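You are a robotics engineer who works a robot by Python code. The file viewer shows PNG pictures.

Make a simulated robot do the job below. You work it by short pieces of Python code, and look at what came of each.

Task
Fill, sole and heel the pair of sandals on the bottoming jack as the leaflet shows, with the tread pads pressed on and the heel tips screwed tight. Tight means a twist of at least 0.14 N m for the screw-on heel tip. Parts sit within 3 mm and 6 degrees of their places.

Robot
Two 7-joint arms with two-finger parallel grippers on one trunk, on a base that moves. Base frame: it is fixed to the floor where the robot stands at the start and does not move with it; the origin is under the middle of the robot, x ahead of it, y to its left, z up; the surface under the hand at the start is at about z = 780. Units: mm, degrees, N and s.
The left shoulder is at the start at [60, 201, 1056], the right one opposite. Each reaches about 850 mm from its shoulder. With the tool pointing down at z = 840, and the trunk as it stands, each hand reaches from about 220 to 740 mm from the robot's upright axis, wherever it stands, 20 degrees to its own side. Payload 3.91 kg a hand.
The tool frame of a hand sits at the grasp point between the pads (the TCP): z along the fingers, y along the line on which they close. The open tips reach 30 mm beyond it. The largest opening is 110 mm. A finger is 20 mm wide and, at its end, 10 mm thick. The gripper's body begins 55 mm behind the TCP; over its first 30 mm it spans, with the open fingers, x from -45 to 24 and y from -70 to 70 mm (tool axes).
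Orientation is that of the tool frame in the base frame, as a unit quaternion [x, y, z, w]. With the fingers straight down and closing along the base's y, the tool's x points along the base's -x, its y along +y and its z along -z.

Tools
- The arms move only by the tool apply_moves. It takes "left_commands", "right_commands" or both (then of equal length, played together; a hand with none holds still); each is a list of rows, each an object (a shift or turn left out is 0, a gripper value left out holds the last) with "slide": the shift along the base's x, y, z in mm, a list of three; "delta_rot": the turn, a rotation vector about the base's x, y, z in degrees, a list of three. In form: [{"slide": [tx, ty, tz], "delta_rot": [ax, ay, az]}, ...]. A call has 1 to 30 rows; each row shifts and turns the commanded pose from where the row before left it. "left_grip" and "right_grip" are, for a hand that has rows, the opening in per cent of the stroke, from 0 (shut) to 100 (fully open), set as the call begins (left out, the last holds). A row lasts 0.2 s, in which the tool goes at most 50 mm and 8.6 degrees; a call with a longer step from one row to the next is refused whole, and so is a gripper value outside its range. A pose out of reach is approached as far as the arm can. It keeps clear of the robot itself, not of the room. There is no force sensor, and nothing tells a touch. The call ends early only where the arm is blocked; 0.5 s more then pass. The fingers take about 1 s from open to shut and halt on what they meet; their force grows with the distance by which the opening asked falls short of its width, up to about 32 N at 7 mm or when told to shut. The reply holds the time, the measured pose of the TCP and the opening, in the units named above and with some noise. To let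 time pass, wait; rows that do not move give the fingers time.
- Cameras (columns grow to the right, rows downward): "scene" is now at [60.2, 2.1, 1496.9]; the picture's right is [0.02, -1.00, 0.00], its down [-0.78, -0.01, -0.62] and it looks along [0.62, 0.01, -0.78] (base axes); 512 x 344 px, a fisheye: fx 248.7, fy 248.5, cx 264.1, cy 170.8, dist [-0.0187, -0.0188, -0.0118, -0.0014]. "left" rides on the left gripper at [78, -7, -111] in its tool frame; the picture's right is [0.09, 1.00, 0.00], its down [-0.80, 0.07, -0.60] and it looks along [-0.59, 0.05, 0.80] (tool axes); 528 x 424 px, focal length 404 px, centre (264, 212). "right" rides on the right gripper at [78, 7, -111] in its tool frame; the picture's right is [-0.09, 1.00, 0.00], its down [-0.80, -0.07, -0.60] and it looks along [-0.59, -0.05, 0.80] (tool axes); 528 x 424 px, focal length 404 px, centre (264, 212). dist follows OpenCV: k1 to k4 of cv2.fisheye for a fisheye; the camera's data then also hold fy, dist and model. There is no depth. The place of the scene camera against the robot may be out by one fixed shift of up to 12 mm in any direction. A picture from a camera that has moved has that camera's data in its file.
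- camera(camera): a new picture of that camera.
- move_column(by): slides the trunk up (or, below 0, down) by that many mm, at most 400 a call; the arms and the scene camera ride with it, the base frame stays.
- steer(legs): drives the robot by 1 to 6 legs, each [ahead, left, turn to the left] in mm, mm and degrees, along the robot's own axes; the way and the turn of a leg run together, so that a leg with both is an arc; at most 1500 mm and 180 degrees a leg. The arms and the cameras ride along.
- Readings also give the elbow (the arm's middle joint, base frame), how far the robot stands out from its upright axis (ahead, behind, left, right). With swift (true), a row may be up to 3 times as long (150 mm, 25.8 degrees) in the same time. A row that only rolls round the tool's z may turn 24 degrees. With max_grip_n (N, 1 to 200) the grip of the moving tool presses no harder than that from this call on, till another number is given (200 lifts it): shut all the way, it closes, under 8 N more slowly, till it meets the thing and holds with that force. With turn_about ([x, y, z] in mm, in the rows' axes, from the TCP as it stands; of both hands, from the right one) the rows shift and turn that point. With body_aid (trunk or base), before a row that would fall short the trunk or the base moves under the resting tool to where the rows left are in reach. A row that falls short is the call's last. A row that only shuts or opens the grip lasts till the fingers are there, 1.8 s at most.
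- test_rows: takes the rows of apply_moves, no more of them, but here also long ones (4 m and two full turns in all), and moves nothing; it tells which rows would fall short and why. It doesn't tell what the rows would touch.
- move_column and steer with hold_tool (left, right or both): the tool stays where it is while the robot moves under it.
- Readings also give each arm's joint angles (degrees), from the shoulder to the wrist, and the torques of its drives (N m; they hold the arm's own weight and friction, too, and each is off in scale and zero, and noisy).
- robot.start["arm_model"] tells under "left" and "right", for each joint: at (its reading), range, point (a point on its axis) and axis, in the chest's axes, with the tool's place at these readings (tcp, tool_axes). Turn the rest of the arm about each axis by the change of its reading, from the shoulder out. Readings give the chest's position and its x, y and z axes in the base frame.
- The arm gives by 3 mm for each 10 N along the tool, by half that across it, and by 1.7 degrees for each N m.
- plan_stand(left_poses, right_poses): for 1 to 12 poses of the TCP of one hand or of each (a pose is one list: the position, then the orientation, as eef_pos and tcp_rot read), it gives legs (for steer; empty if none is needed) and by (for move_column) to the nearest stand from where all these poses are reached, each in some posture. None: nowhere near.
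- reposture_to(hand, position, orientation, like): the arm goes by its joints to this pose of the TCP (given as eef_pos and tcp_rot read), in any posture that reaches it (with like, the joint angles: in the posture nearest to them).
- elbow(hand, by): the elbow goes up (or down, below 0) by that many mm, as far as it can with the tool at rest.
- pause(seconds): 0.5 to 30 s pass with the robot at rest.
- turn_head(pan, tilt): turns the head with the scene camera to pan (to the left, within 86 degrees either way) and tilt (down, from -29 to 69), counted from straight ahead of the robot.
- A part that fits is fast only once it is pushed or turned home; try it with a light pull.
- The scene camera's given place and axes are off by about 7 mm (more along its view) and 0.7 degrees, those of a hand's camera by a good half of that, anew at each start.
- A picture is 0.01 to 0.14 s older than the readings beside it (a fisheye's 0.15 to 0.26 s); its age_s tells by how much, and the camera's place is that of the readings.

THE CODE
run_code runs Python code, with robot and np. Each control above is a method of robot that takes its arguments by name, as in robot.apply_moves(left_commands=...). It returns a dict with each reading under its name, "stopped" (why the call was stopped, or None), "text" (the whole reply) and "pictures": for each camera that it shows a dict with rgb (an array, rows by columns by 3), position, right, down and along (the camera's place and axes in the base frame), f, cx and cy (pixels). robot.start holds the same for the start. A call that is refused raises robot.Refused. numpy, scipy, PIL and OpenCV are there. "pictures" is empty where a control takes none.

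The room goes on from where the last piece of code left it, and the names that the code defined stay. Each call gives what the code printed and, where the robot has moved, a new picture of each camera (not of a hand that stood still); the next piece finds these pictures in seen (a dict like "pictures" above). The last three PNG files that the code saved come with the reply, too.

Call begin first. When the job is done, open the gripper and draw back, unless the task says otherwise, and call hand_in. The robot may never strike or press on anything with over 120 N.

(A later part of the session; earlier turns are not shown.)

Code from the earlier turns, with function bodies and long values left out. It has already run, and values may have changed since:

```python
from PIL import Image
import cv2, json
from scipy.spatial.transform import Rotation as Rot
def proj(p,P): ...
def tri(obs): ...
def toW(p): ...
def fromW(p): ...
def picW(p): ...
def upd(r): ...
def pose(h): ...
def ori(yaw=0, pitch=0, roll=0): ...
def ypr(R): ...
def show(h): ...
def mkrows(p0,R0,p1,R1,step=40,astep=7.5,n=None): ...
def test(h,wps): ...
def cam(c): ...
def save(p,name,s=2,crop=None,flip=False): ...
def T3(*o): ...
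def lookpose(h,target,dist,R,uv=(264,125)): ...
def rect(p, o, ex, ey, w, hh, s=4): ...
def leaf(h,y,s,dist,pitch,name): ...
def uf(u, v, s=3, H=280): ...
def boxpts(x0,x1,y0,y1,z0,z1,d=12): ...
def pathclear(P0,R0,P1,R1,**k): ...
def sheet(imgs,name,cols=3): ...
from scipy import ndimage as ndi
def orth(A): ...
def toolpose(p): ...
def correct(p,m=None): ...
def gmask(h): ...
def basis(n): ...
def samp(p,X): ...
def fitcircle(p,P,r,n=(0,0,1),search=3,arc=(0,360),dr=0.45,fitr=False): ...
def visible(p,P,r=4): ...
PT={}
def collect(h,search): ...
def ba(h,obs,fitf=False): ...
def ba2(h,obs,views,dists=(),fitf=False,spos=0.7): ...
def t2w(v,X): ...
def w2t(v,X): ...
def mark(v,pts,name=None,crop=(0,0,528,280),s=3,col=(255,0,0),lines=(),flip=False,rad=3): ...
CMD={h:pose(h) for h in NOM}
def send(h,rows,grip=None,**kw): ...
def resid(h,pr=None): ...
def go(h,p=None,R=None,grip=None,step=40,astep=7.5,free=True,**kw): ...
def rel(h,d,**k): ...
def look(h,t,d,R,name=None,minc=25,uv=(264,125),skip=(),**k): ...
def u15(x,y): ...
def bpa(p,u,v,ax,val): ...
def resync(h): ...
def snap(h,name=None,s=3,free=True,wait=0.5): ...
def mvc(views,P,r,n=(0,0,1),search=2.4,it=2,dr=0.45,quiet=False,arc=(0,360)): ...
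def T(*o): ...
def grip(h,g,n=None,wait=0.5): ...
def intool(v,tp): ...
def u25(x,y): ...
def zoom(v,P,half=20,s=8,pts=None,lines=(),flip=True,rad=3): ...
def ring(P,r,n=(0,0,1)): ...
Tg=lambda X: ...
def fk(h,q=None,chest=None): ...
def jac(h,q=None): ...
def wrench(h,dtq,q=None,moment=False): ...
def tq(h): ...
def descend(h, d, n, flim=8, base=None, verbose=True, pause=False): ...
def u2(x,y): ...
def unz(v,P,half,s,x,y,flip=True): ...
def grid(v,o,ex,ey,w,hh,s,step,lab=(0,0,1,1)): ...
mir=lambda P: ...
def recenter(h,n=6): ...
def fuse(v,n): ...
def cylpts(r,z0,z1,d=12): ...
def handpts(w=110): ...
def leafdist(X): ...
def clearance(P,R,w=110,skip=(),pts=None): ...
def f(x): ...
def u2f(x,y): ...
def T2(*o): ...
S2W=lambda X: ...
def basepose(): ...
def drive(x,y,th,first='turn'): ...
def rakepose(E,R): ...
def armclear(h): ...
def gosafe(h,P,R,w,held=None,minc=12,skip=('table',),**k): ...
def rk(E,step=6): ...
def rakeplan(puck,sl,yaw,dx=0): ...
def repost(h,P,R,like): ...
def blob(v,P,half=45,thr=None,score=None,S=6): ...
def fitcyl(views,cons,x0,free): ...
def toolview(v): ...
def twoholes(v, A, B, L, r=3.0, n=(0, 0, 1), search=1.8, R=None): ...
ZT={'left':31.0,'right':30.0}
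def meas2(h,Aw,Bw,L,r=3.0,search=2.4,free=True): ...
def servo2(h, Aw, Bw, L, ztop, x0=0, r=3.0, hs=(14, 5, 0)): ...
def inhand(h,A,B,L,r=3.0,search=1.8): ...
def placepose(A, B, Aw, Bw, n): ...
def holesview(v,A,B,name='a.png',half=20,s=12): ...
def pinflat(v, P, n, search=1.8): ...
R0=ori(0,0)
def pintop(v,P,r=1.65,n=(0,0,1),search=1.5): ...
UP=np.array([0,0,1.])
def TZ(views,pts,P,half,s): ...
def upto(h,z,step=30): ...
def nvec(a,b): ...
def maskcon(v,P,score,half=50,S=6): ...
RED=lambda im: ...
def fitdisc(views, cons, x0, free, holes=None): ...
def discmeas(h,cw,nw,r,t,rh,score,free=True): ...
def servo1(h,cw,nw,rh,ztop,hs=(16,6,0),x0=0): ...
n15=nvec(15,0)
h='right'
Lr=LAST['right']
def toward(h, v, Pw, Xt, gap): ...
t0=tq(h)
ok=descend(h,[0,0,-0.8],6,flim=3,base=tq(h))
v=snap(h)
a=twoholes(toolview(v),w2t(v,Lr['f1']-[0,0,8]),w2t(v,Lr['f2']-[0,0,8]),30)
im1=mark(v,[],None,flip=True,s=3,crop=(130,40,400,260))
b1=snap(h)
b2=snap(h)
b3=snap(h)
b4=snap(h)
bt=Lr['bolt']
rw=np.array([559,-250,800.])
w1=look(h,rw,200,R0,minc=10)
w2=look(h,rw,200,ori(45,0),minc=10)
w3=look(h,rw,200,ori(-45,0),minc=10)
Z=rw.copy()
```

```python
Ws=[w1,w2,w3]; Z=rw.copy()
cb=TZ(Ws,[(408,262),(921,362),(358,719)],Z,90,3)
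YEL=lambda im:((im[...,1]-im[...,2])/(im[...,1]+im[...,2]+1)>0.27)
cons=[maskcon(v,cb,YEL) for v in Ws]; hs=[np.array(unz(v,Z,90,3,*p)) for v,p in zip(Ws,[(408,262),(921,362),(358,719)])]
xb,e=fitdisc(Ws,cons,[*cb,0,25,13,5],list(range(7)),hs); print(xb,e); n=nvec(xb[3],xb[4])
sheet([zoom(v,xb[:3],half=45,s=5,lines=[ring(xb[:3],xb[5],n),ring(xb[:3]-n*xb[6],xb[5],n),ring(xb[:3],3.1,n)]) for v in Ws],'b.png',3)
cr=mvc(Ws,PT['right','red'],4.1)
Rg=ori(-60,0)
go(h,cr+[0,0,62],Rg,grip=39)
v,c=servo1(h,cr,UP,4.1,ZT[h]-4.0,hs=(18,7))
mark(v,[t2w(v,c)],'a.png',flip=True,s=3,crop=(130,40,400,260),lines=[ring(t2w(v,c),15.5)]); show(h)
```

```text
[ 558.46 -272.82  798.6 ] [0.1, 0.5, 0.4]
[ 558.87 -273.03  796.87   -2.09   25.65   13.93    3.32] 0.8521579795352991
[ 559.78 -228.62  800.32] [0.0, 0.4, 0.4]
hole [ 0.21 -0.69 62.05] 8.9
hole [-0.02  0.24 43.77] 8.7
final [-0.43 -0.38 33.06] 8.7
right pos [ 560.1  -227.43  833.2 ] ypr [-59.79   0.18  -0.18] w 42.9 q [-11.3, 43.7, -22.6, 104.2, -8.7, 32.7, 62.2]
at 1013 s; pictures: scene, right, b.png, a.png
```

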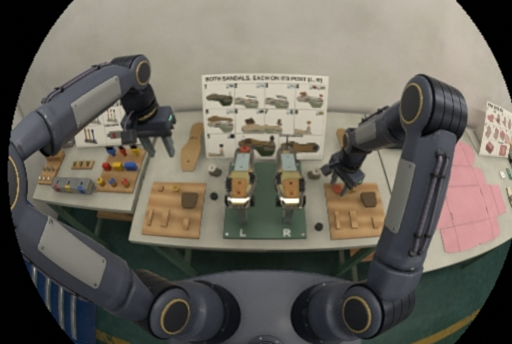

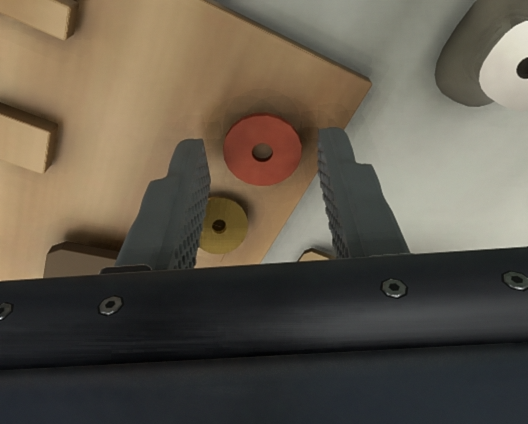

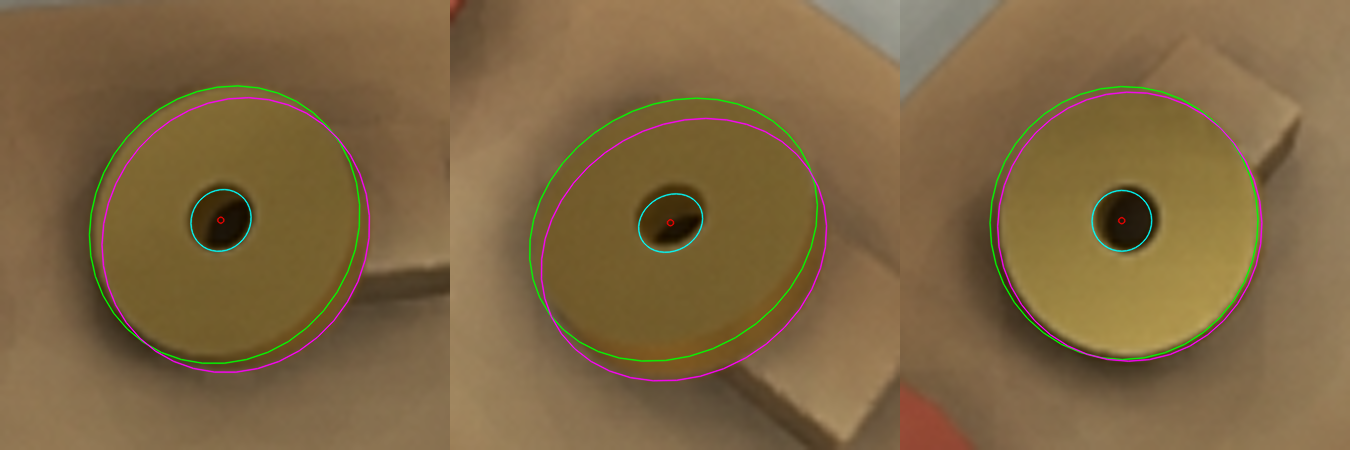

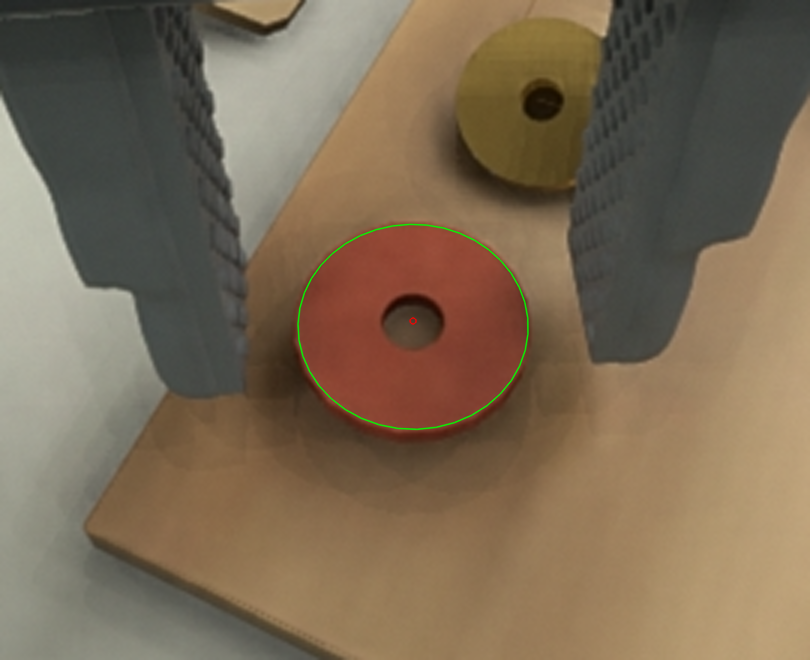

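```python
t0=tq(h)
rel(h,CMD[h][1].apply([-0.4,-0.2,3.6]),step=4)
print(descend(h,[0,0,-1.1],3,flim=4,base=t0))
print(grip(h,0,n=7,wait=1)); print(grip(h,0,n=10,wait=.5))
rel(h,[0,0,15],step=6)
v=snap(h,free=False); tv=toolview(v); c=fitcircle(tv,[0,0,26.],4.1,search=2.4)[0]; print(c, fitcircle(tv,c,15.5,search=1.2,fitr=True))
im1=mark(tv,[c],None,flip=True,s=3,crop=(180,80,350,230),lines=[ring(c,15.5)])
cin=c.copy(); cu=cin+[0,0,3.5]
rel(h,[0,0,60])
gosafe(h,np.array([560,-230,1025.]),ori(-20,0),31)
bt=Lr['bolt'].copy()
Pp=bt-R0.apply(cu)
gosafe(h,Pp+[24,0,38],R0,31)
go(h,Pp+[24,0,3],R0,step=12)
v=snap(h); r=fitcircle(v,bt,2.1,search=1.5,dr=.3); print(r,v['res'])
sheet([im1,zoom(v,bt,half=20,s=12,lines=[ring(r[0],2.1)]),zoom(v,t2w(v,cin),half=60,s=4,lines=[ring(t2w(v,cin),15.5)])],'a.png',3); show(h)
```

```text
[ 559.32 -229.13  828.81] res [0.35 0.58 0.29] F [-0.3 -0.   1.5]
[ 559.32 -229.13  827.71] res [ 0.04  0.05 -0.01] F [-0.2 -0.3  1.1]
[ 559.32 -229.13  826.61] res [-0.21  0.79 -1.41] F [-0.4  0.   1.4]
True
30.7
30.7
[ 0.28 -0.21 26.  ] (array([ 0.27, -0.29, 26.  ]), np.float64(15.771949109236822), np.float64(7.31501559831311))
(array([642.47, -53.58, 956.9 ]), 2.1, np.float64(8.188809557957304)) [ 0.5   0.12  0.05 -0.01 -0.14  0.11]
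right pos [667.66 -52.13 989.  ] ypr [ 0.2   0.11 -0.02] w 30.7 q [-22.9, 49.6, -6.7, 66.5, -14.7, 70.9, 23.9]
at 1025 s; pictures: scene, right, a.png
```

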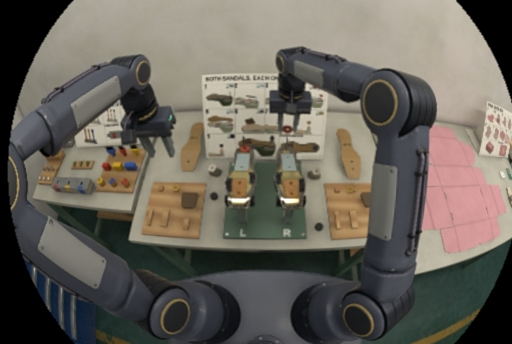

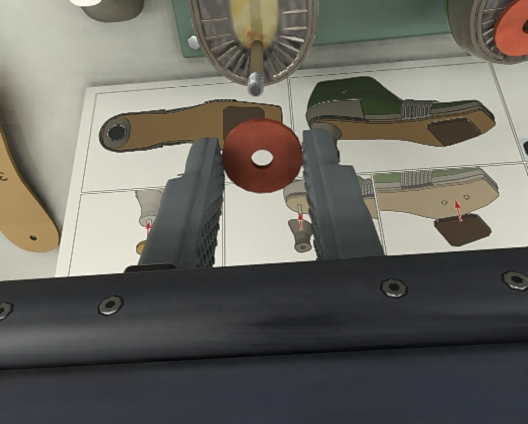

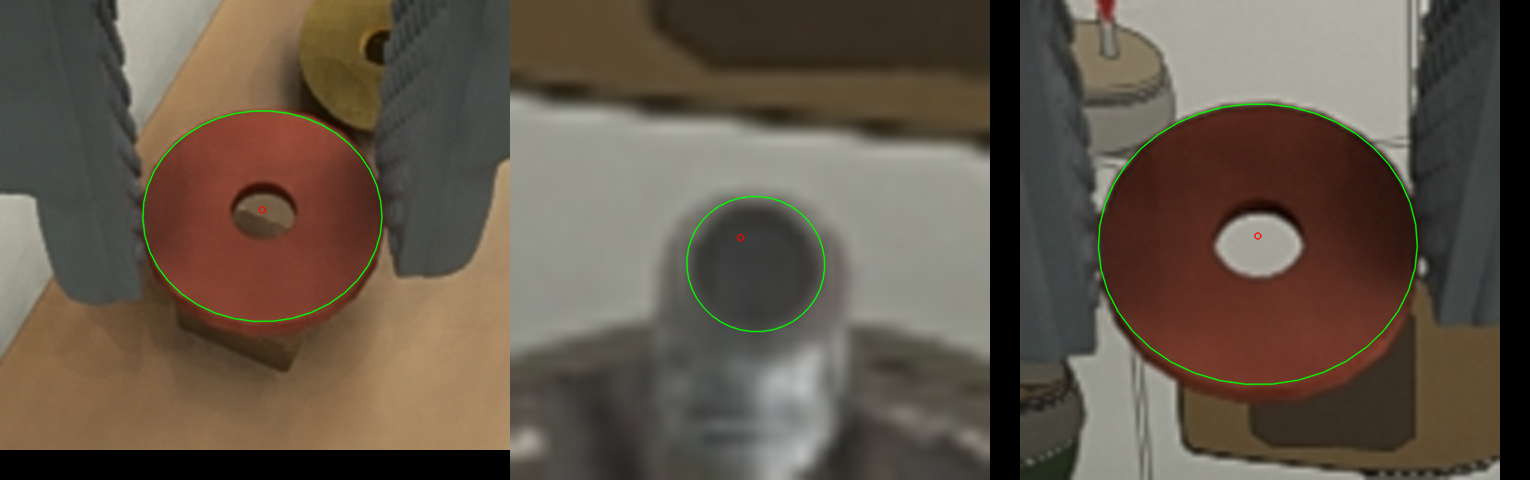

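```python
P1=toward(h,v,r[0],cu,0); print(P1,Pp)
go(h,P1+[0,0,3],R0,step=8); go(h,P1+[0,0,1.2],R0)
t0=tq(h)
ok=descend(h,[0,0,-1.5],5,flim=4,base=t0); print(ok)
v=snap(h,free=False)
Image.fromarray(zoom(v,t2w(v,cin),half=50,s=6,lines=[ring(t2w(v,cin),15.5)])).save('a.png')
```

```text
[642.44 -53.37 986.44] [643.58 -52.99 986.4 ]
[642.44 -53.37 986.14] res [ 0.63  0.51 -1.04] F [-0.1 -0.  -0.2]
[642.44 -53.37 984.64] res [ 0.47 -0.18 -0.24] F [-0.3 -0.1  0.5]
[642.44 -53.37 983.14] res [ 0.51  0.77 -0.44] F [-0.2  0.   0.8]
[642.44 -53.37 981.64] res [ 0.1  -0.04  0.66] F [-0.1  0.   0.3]
[642.44 -53.37 980.14] res [ 0.29 -0.65 -1.94] F [-0.1  0.1  0.5]
True
at 1030 s; pictures: scene, right, a.png
```

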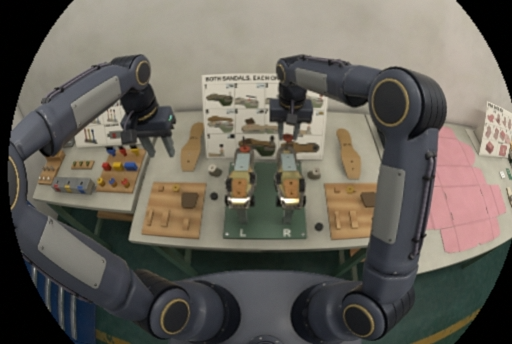

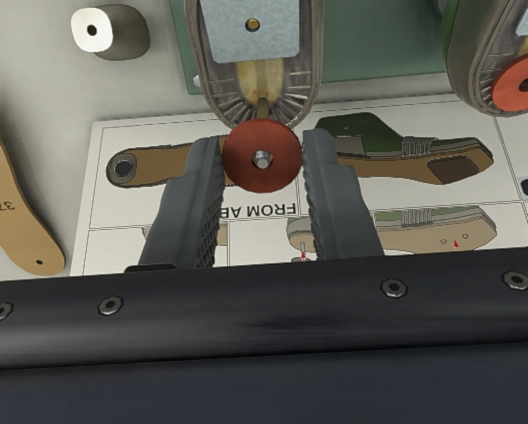

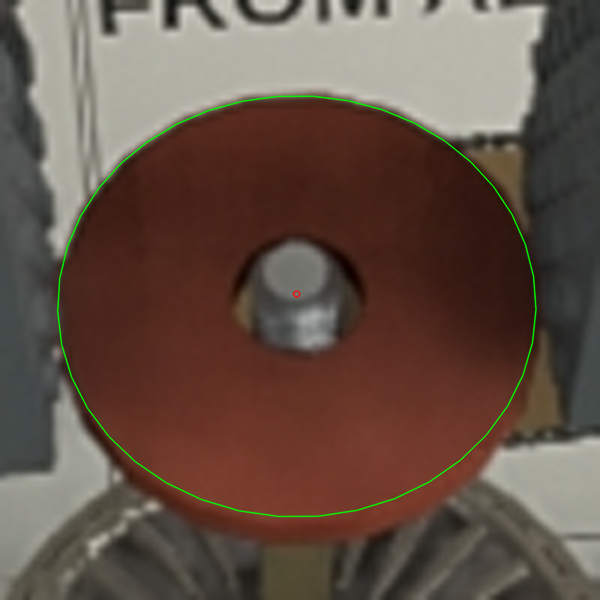

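```python
ok=descend(h,[-0.03,0,-6.3],6,flim=5,base=tq(h)); print(ok); assert ok
P,R=CMD[h]; c=P+R.apply(cin+[0,0,1.7]); Rn=ori(0,-11); go(h,c-[0,0,6]-Rn.apply(cin+[0,0,1.7]),Rn,astep=2.5,free=False)
v=snap(h,free=False); print(t2w(v,cu))
rel(h,[-0.3,0,-4],free=False,step=3)
ok=descend(h,[0,0,-1.],9,flim=3,base=tq(h)); print(ok)
rel(h,[0,0,0.8],free=False)
print(grip(h,38,n=200))
rel(h,[0,0,30],step=8)
v=snap(h)
rel(h,[0,0,60],step=20)
v2=snap(h)
sheet([zoom(q,Lr['boltbase'],half=70,s=4) for q in(v,v2)],'a.png',2)
print(fitcircle(v,Lr['boltbase']+[1,0,3.6],15.5,n15,search=2,fitr=True))
```

```text
[642.41 -53.37 973.84] res [ 1.07  0.46 -1.04] F [-0.3  0.2  0.5]
[642.38 -53.37 967.54] res [ 1.6   0.37 -0.74] F [-0.3 -0.4  0.8]
[642.35 -53.37 961.24] res [ 0.97 -0.23 -1.14] F [-0.3 -0.   1.5]
[642.32 -53.37 954.94] res [ 0.97  0.53 -1.24] F [-0.1  0.1  1. ]
[642.29 -53.37 948.64] res [ 1.52  0.76 -1.34] F [-0.2  0.   0.9]
[642.26 -53.37 942.34] res [ 0.79  0.19 -1.14] F [0.1 0.1 0.8]
True
[641.95 -53.25 906.36]
[647.24 -53.37 930.78] res [1.01 0.34 0.62] F [-0.1 -0.3  0.2]
[647.24 -53.37 929.78] res [ 0.72  0.13 -0.58] F [-0.2 -0.2 -0.8]
[647.24 -53.37 928.78] res [ 0.67  0.58 -0.78] F [-0.  -0.1  0.2]
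[647.24 -53.37 927.78] res [0.94 1.01 0.22] F [-0.1 -0.3 -0.7]
[647.24 -53.37 926.78] res [-0.14  0.14  0.22] F [-0.1 -0.2  0.1]
[647.24 -53.37 925.78] res [-0.14  0.14  1.02] F [-0.4 -1.4  3.3]
False
41.9
(array([642.9 , -53.05, 900.03]), np.float64(15.721098882313886), np.float64(7.694326071608586))
at 1043 s; pictures: scene, right, a.png
```

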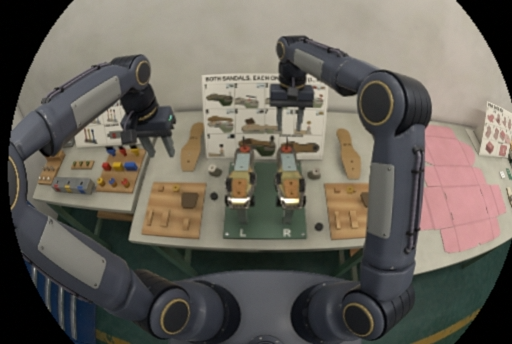

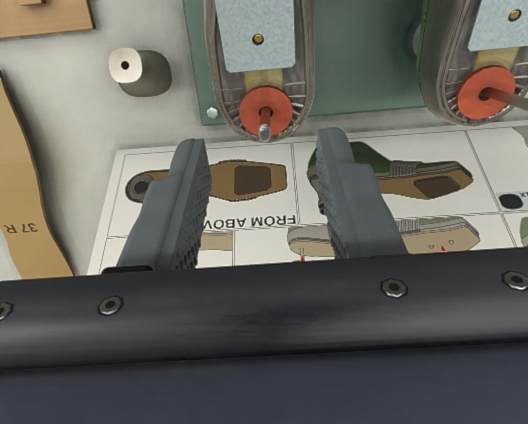

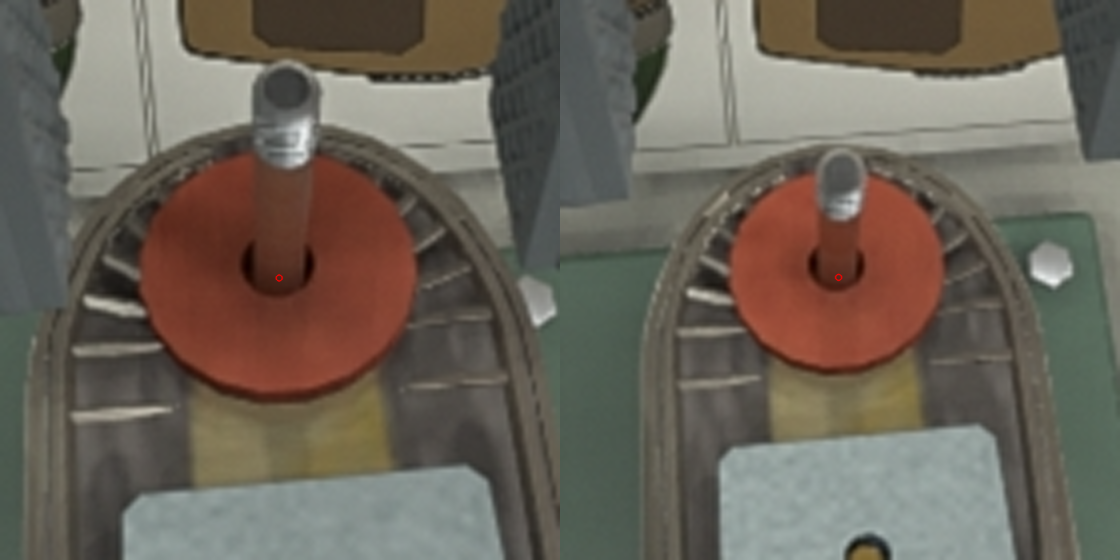

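```python
gosafe(h,np.array([640,-200,1030.]),R0,42)
gosafe(h,np.array([670,-300,960.]),R0,95,grip=86)
g1=np.array([642,-300,797.]); g2=np.array([671.3,-300,803.5]); g3=np.array([836,-300,790.])
fm=(g1+g2)/2
s1=look(h,fm,200,ori(0,12),minc=10)
s2=look(h,fm,200,ori(35,0),minc=10)
s3=look(h,fm,200,ori(-35,0),minc=10)
s4=look(h,(g2+g3)/2,330,ori(0,0),minc=10)
s5=look(h,g3,210,ori(0,0),minc=10)
s6=look(h,g3,210,ori(-35,0),minc=10)
sheet([mark(v,[g1,g2,g3],s=1,flip=True) for v in(s1,s2,s3,s4,s5,s6)],'a.png',3); show(h)
```

```text
TEXT clock: 1055.8
left_eef_pos: [435.8, 258.8, 1081.1]
left_tcp_rot: [-0.182, 0.983, 0.0, -0.001]
left_gripper_width: 42.2
left_joint angles: [-16.4, 8.0, -11.8, 101.1, -19.1, 73.6, 10.3]
left_joint torques: [-2.48, -7.92, 3.56, -7.03, -0.01, -0.06, -0.06]
left_elbow: [138.1, 202.0, 1377.3]
right_eef_pos: [916.9, -149.6, 891.4]
right_tcp_rot: [-0.181, 0.984, 0.002, 0.001]
right_gripper_width: 94.1
rig
Traceback (most recent call last):
  File "code144", line 9, in <module>
    s5=look(h,g3,210,ori(0,0),minc=10)
  File "code23", line 63, in look
    go(h,P,R,**k); return snap(h,name)
    ~~^^^^^^^^^^^
  File "code23", line 46, in go
    if r.get('bad'): raise RuntimeError('move stopped or short')
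                     ^^^^^^^^^^^^^^^^^^^^^^^^^^^^^^^^^^^^^^^^^^^
RuntimeError: move stopped or short
at 1056 s; pictures: scene, right
```

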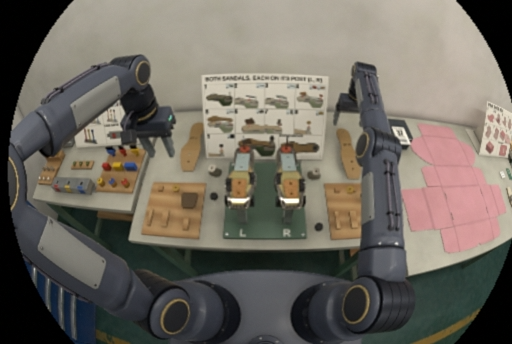

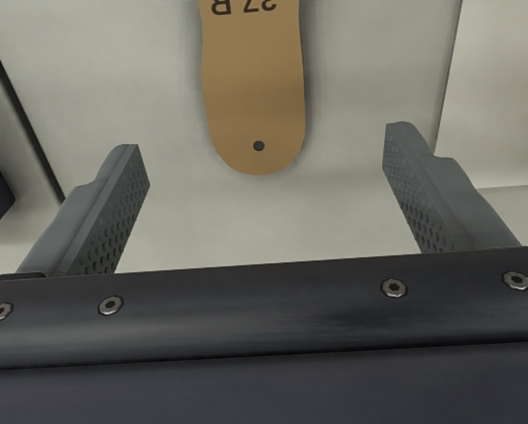

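```python
def look(h,t,d,R,name=None,minc=25,uv=(264,125),skip=(),**k):
    P=lookpose(h,t,d,R,uv); c=pathclear(*CMD[h],P,R,skip=skip)
    if c[0]<minc: raise RuntimeError('clearance %s at %s'%(c,P))
    tx=robot.test_rows(**{h+'_commands':mkrows(*CMD[h],P,R,n=1)})['text']
    if 'every row' not in tx: raise RuntimeError(tx)
    go(h,P,R,**k); return snap(h,name)
show(h)
s5=snap(h)
go(h,np.array([770,-300,890.]),ori(0,20))
s6=look(h,g3,210,ori(0,25),minc=10)
s7=look(h,g3,210,ori(-35,25),minc=10)
sheet([mark(v,[g1,g2,g3],s=1,flip=True) for v in(s1,s2,s3,s4,s5,s6,s7)],'a.png',3); show(h)
```

```text
right pos [ 802.43 -296.24  891.4 ] ypr [-0.15  0.15  0.2 ] w 94.1 q [7.5, 82.6, -8.0, 1.4, -11.8, 92.8, -8.8]
Traceback (most recent call last):
  File "code145", line 11, in <module>
    s7=look(h,g3,210,ori(-35,25),minc=10)
  File "code145", line 3, in look
    if c[0]<minc: raise RuntimeError('clearance %s at %s'%(c,P))
                  ^^^^^^^^^^^^^^^^^^^^^^^^^^^^^^^^^^^^^^^^^^^^^^
RuntimeError: clearance (0.0, 'leaflet') at [ 804.6  -275.59  858.46]
at 1059 s; pictures: scene, right
```

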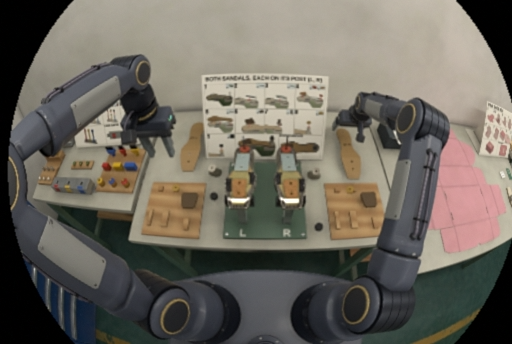

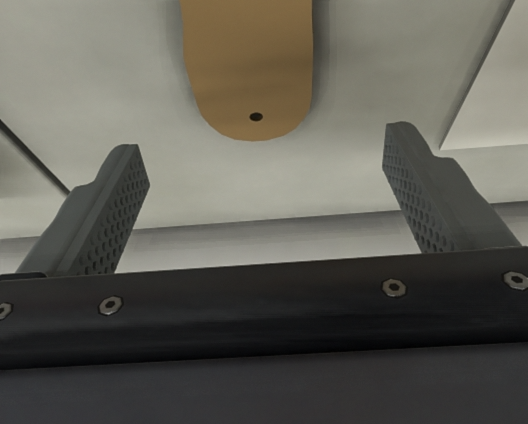

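```python
s7=look(h,g3,220,ori(25,25),minc=15)
go(h,np.array([700,-300,900.]),ori(0,10))
def darkspot(v,P,half=22,S=6):
    u=proj(v,P)[0]; x0=max(0,int(u[0])-half); y0=max(0,int(u[1])-half); im=cv2.resize(v['rgb'][y0:y0+2*half,x0:x0+2*half],None,fx=S,fy=S,interpolation=cv2.INTER_CUBIC).astype(float)
    g=im[...,0]-0.5*im[...,2]; bg=np.median(g); m=g<(bg+g.min())/2; lab,n=ndi.label(m)
    cs=[np.array(ndi.center_of_mass(lab==k))[::-1] for k in range(1,n+1)]; ar=[(lab==k).sum() for k in range(1,n+1)]
    k=min((np.linalg.norm((c+.5)/S-.5+[x0,y0]-u),i) for i,c in enumerate(cs) if ar[i]>8*S*S)[1]
    return (cs[k]+.5)/S-.5+[x0,y0]
G=[]
for g,vs in((g1,[s1,s2,s3]),(g2,[s1,s2,s3]),(g3,[s4,s5,s6,s7])):
    P,e=tri([(v,*darkspot(v,g)) for v in vs]); print(P,e); G.append(P)
G=np.array(G); print(np.linalg.norm(np.diff(G,axis=0),axis=1),np.degrees(np.arctan2(np.diff(G,axis=0)[:,2],np.diff(G,axis=0)[:,0])))
sheet([mark(v,G,s=1,flip=True) for v in(s1,s2,s3,s4,s5,s6,s7)],'a.png',3)
```

```text
[ 642.79 -301.46  797.31] [0.5, 0.6, 0.1]
[ 671.98 -301.59  803.71] [0.5, 0.6, 0.1]
[ 836.54 -302.37  786.24] [0.9, 0.5, 0.3, 0.4]
[ 29.88 165.48] [12.36 -6.06]
at 1062 s; pictures: scene, right, a.png
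```

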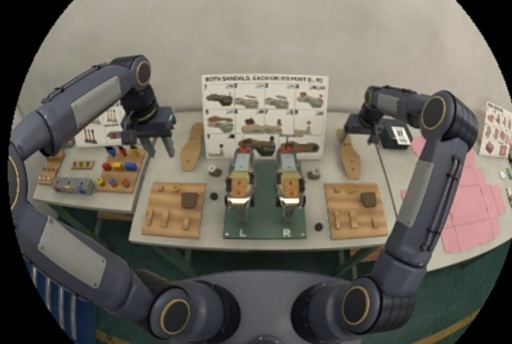

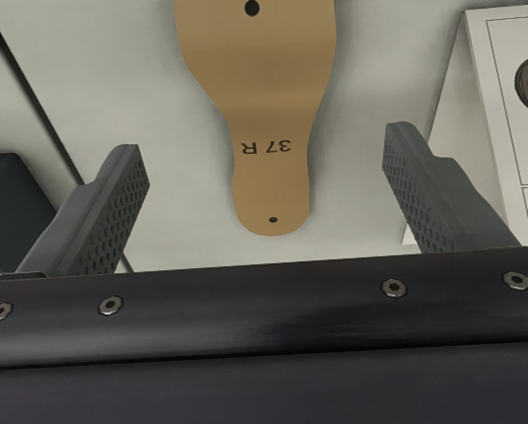

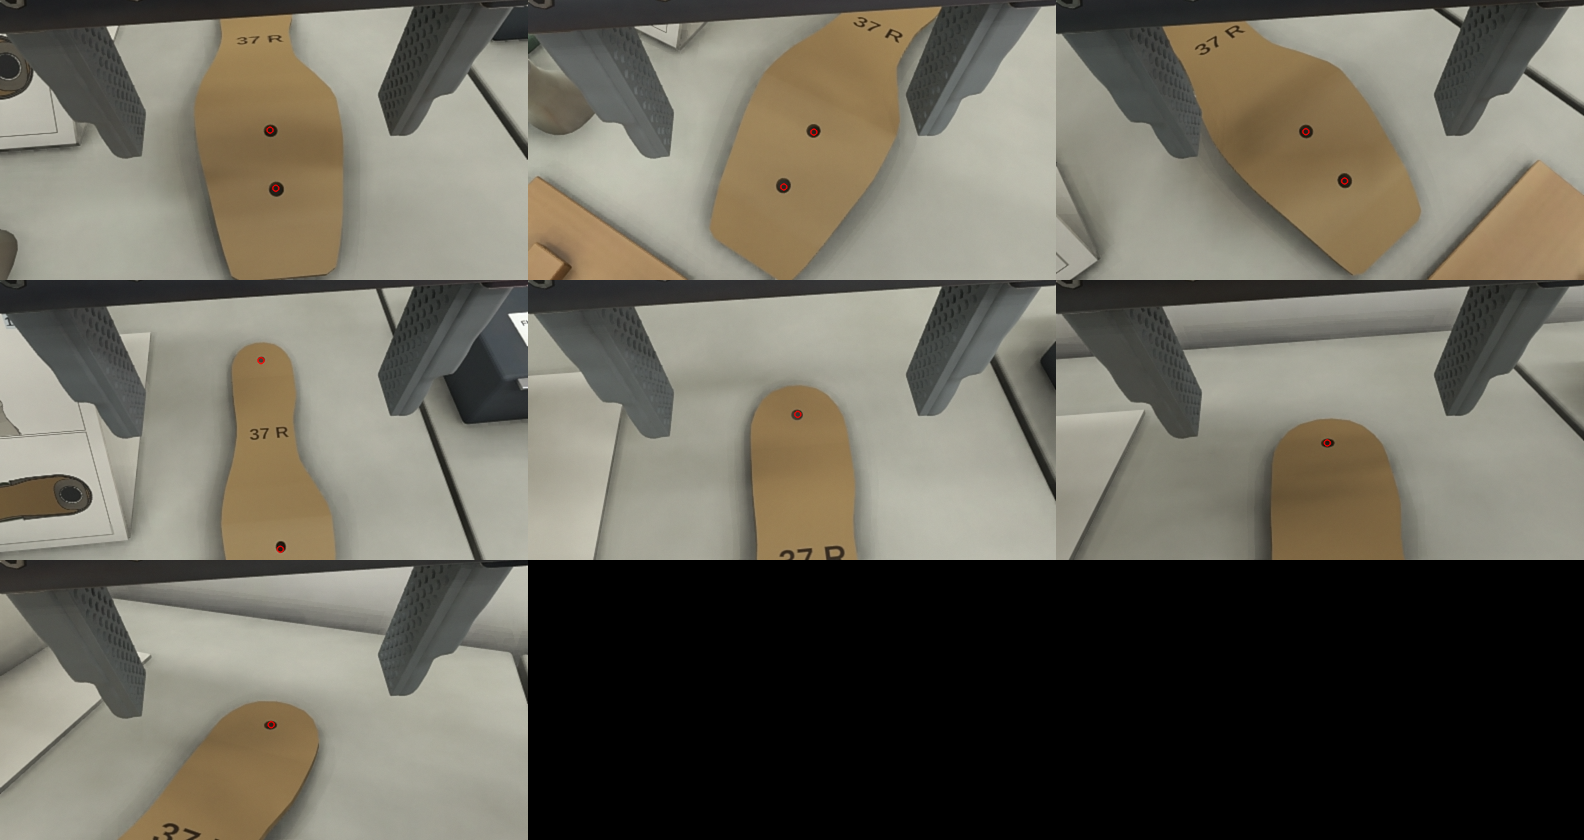

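```python
GR=G.copy()
def soleframe(G):
    ex=G[1]-G[0]; ex/=np.linalg.norm(ex); d=G[2]-G[0]; yaw=np.arctan2(d[1],d[0]); sl=np.arcsin(ex[2])
    R=Rot.from_euler('z',yaw)*Rot.from_euler('y',-sl); return G[1],R
o,Rs=soleframe(G); ex,ey,ez=Rs.as_matrix().T
print(Rs.inv().apply(G-o))
ims=[grid(v,o+ex*60+ey*50,-ey,-ex,100,130,6,10,lab=(50,60,-1,-1)) for v in(s1,s2,s3)]
sheet(ims,'a.png',3)
```

```text
[[-29.88  -0.    -0.  ]
 [  0.     0.     0.  ]
 [157.    -0.   -52.3 ]]
at 1062 s; pictures: a.png
```

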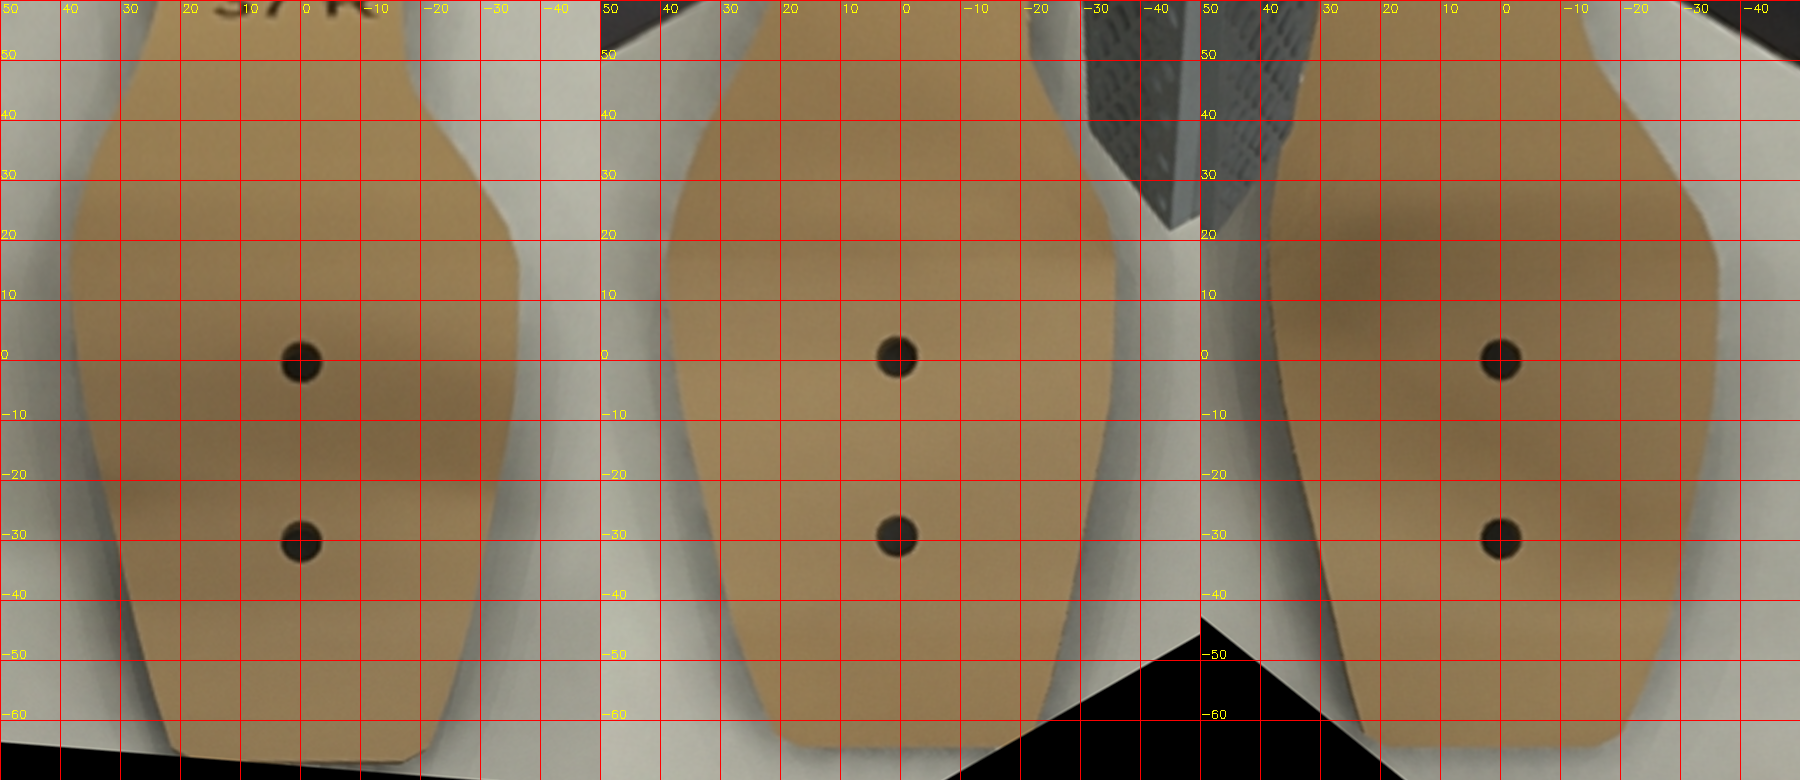

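```python
def solez(x): return np.minimum(0,np.maximum(9.31-0.42*x,-10.22-0.268*x))
def solepts(X,Y,o,Rs): return o+Rs.apply(np.c_[X.ravel(),Y.ravel(),solez(X.ravel())])
def solerect(v,o,Rs,x0=-70,x1=190,hw=45,s=4,step=10):
    Y,X=np.meshgrid(hw-(np.arange(2*hw*s)+.5)/s,x1-(np.arange((x1-x0)*s)+.5)/s)
    uv=proj(v,solepts(X,Y,o,Rs)).reshape(X.shape+(2,)).astype(np.float32); a=cv2.remap(v['rgb'],uv[...,0],uv[...,1],cv2.INTER_CUBIC).copy()
    for y in range(-40,41,step): cv2.line(a,(int((hw-y)*s),0),(int((hw-y)*s),a.shape[0]),(255,0,0),1); cv2.putText(a,str(y),(int((hw-y)*s)+2,12),0,.4,(255,255,0))
    for x in range(x0,x1,step): cv2.line(a,(0,int((x1-x)*s)),(a.shape[1],int((x1-x)*s)),(255,0,0),1); cv2.putText(a,str(x),(0,int((x1-x)*s)-2),0,.4,(255,255,0))
    return a
go(h,np.array([735,-302,885.]),ori(0,5)); s8=snap(h)
sheet([solerect(v,o,Rs,x0=30,x1=190,s=6) for v in(s4,s5,s8)],'a.png',3)
nh=Rs.apply(nvec(15,0)); print(fitcircle(s5,G[2],3.5,nh,fitr=True),fitcircle(s6,G[2],3.5,nh,fitr=True),fitcircle(s1,G[0],3.3,ez,fitr=True))
sheet([zoom(v,G[2],half=14,s=14,lines=[ring(G[2],3.5,nh)]) for v in(s5,s6,s7)],'b.png',3)
```

```text
(array([ 836.26, -301.91,  786.25]), np.float64(3.459241792017015), np.float64(10.03049865014378)) (array([ 836.45, -302.61,  786.24]), np.float64(3.3670783735718217), np.float64(10.125034183622025)) (array([ 642.38, -301.69,  797.22]), np.float64(3.3990677700731435), np.float64(12.013689937018132))
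at 1064 s; pictures: scene, right, a.png, b.png
```

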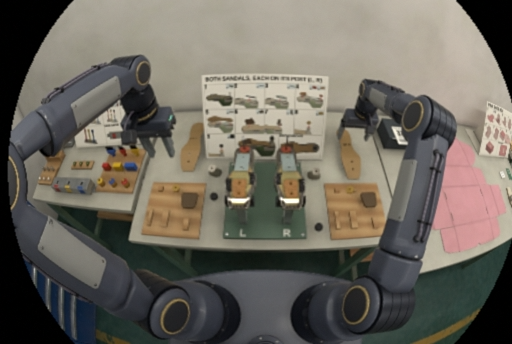

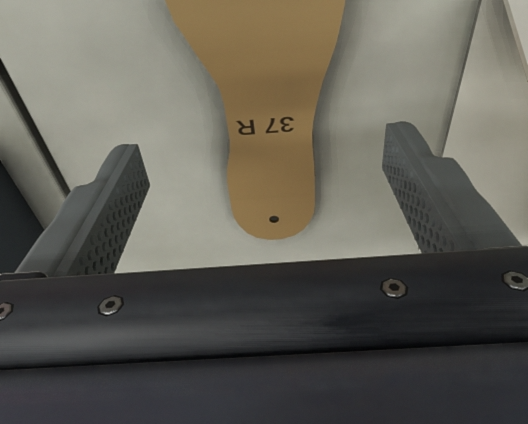

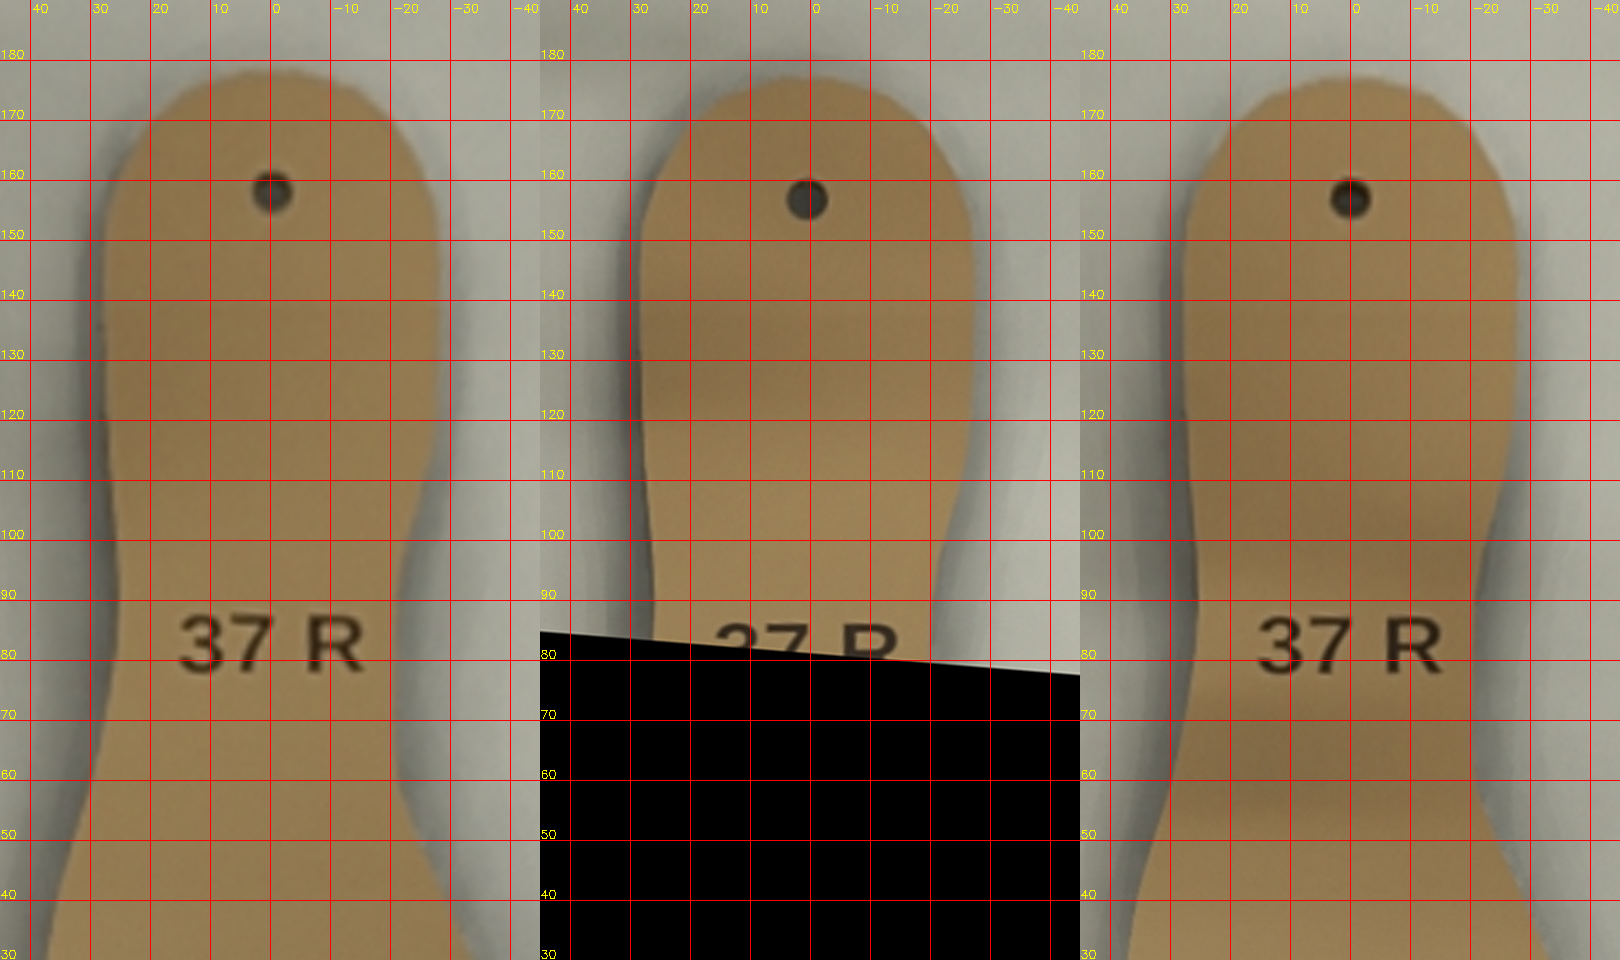

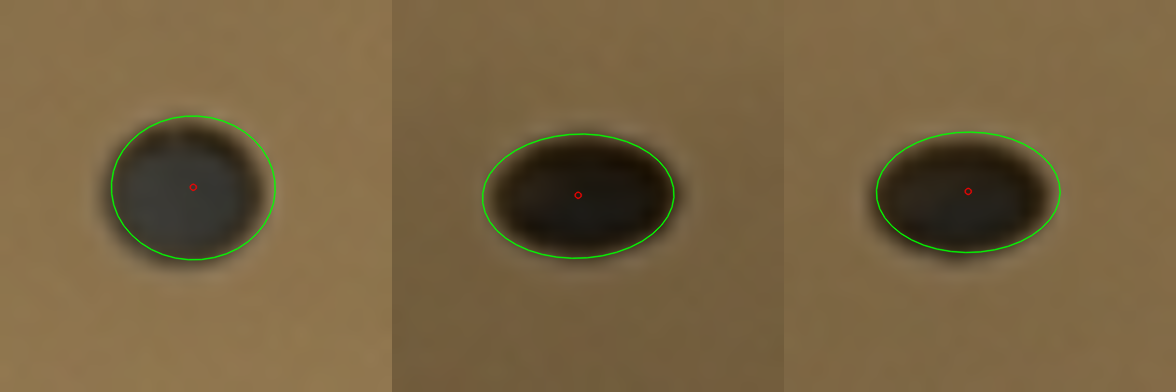

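```python
oR,RsR=o.copy(),Rs
Rts=ori(-3,-10); gp=np.array([86,2.4,float(solez(86.))])
Rg=Rs*Rts; Pg=o+Rs.apply(gp)-Rg.apply([0,0,23.5]); print(Pg,ypr(Rg),clearance(Pg,Rg,w=62,skip=('table',)))
print(robot.test_rows(right_commands=mkrows(*CMD[h],Pg,Rg,n=1))['text'][:200])
zax=Rg.apply([0,0,1])
go(h,Pg-zax*30,Rg,grip=56); v1=snap(h); show(h)
go(h,Pg-zax*10,Rg,step=8); v2=snap(h); print(v1['res'],v2['res'])
sheet([solerect(v,o,Rs,x0=30,x1=190,s=6) for v in(v1,v2)],'a.png',2)
```

```text
[ 760.77 -299.82  819.41] [-3.23  2.34  0.64] (45.2, 'leaflet')
every row is in reach
right pos [ 757.81 -300.32  851.3 ] ypr [-2.6   2.31  0.67] w 61.1 q [7.7, 64.3, -6.0, 46.3, -14.9, 64.3, -1.7]
[-1.27 -0.73  1.52 -0.04  0.01  0.58] [-0.39 -0.4   1.01  0.06 -0.08  0.46]
at 1067 s; pictures: scene, right, a.png
```

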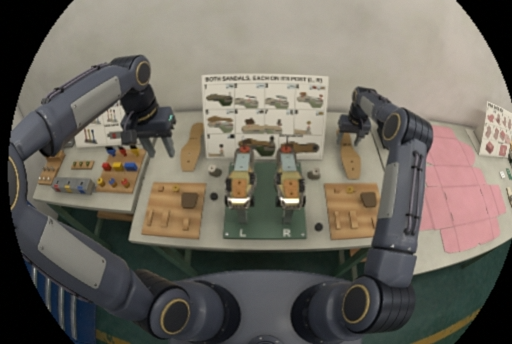

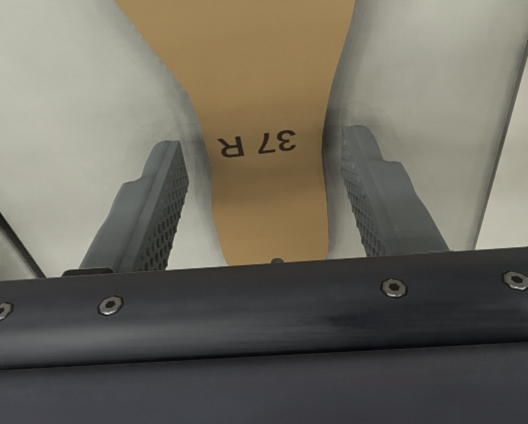

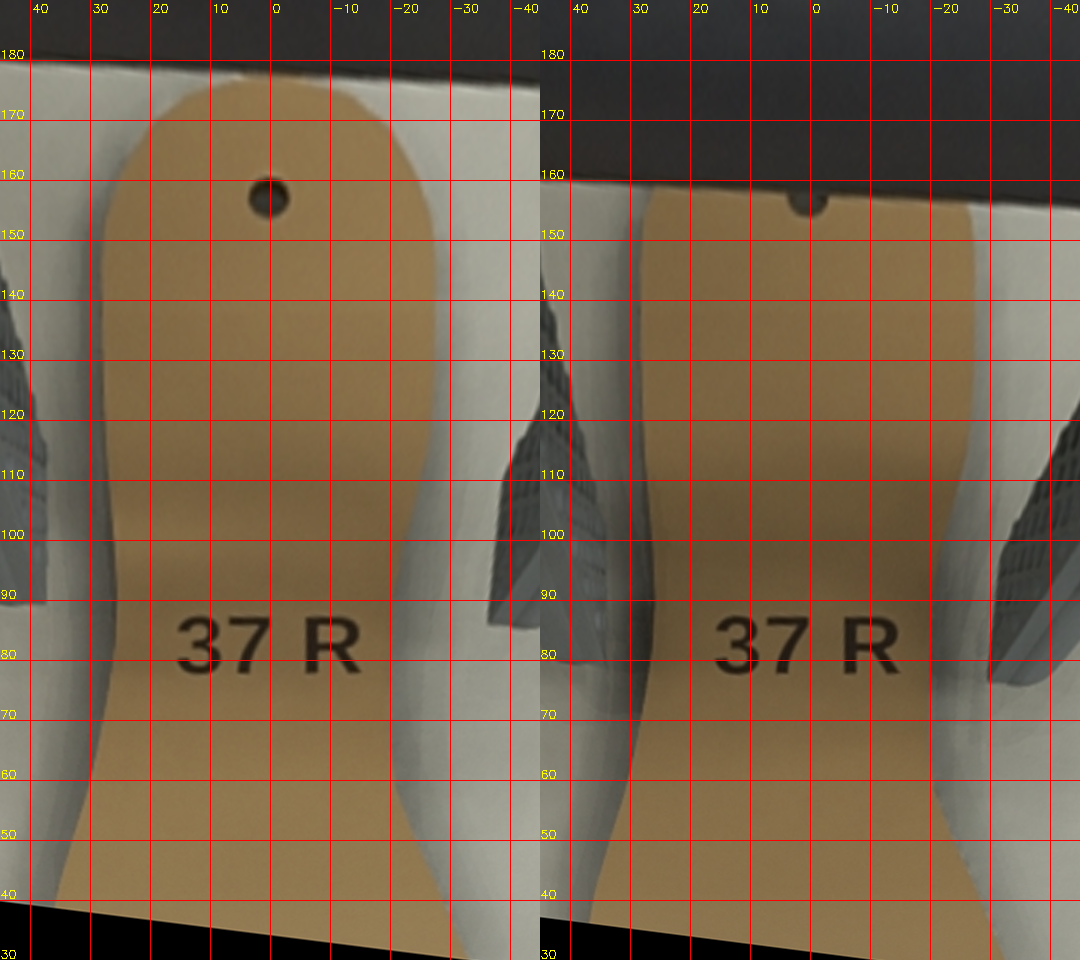

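```python
go(h,Pg+[0.6,0.9,-0.8],Rg,step=5); v3=snap(h); print(v3['res'])
print(grip(h,0,n=7,wait=1.2)); print(grip(h,0,n=28,wait=.7))
v4=snap(h,free=False)
rel(h,[0,0,25],step=6); v5=snap(h); print(v5['w'])
oT=w2t(v3,o); RT=v3['tool'][1].inv()*Rs; print(oT,RT.as_rotvec(degrees=True))
sheet([solerect(toolview(v),oT,RT,x0=30,x1=170,s=6) for v in(v3,v4,v5)],'a.png',3)
```

```text
[-0.53  1.02  1.43 -0.11 -0.03  0.5 ]
48.6
48.0
48.0
[89.46 -7.47 11.77] [  3.69 169.99   0.32]
at 1075 s; pictures: scene, right, a.png
```

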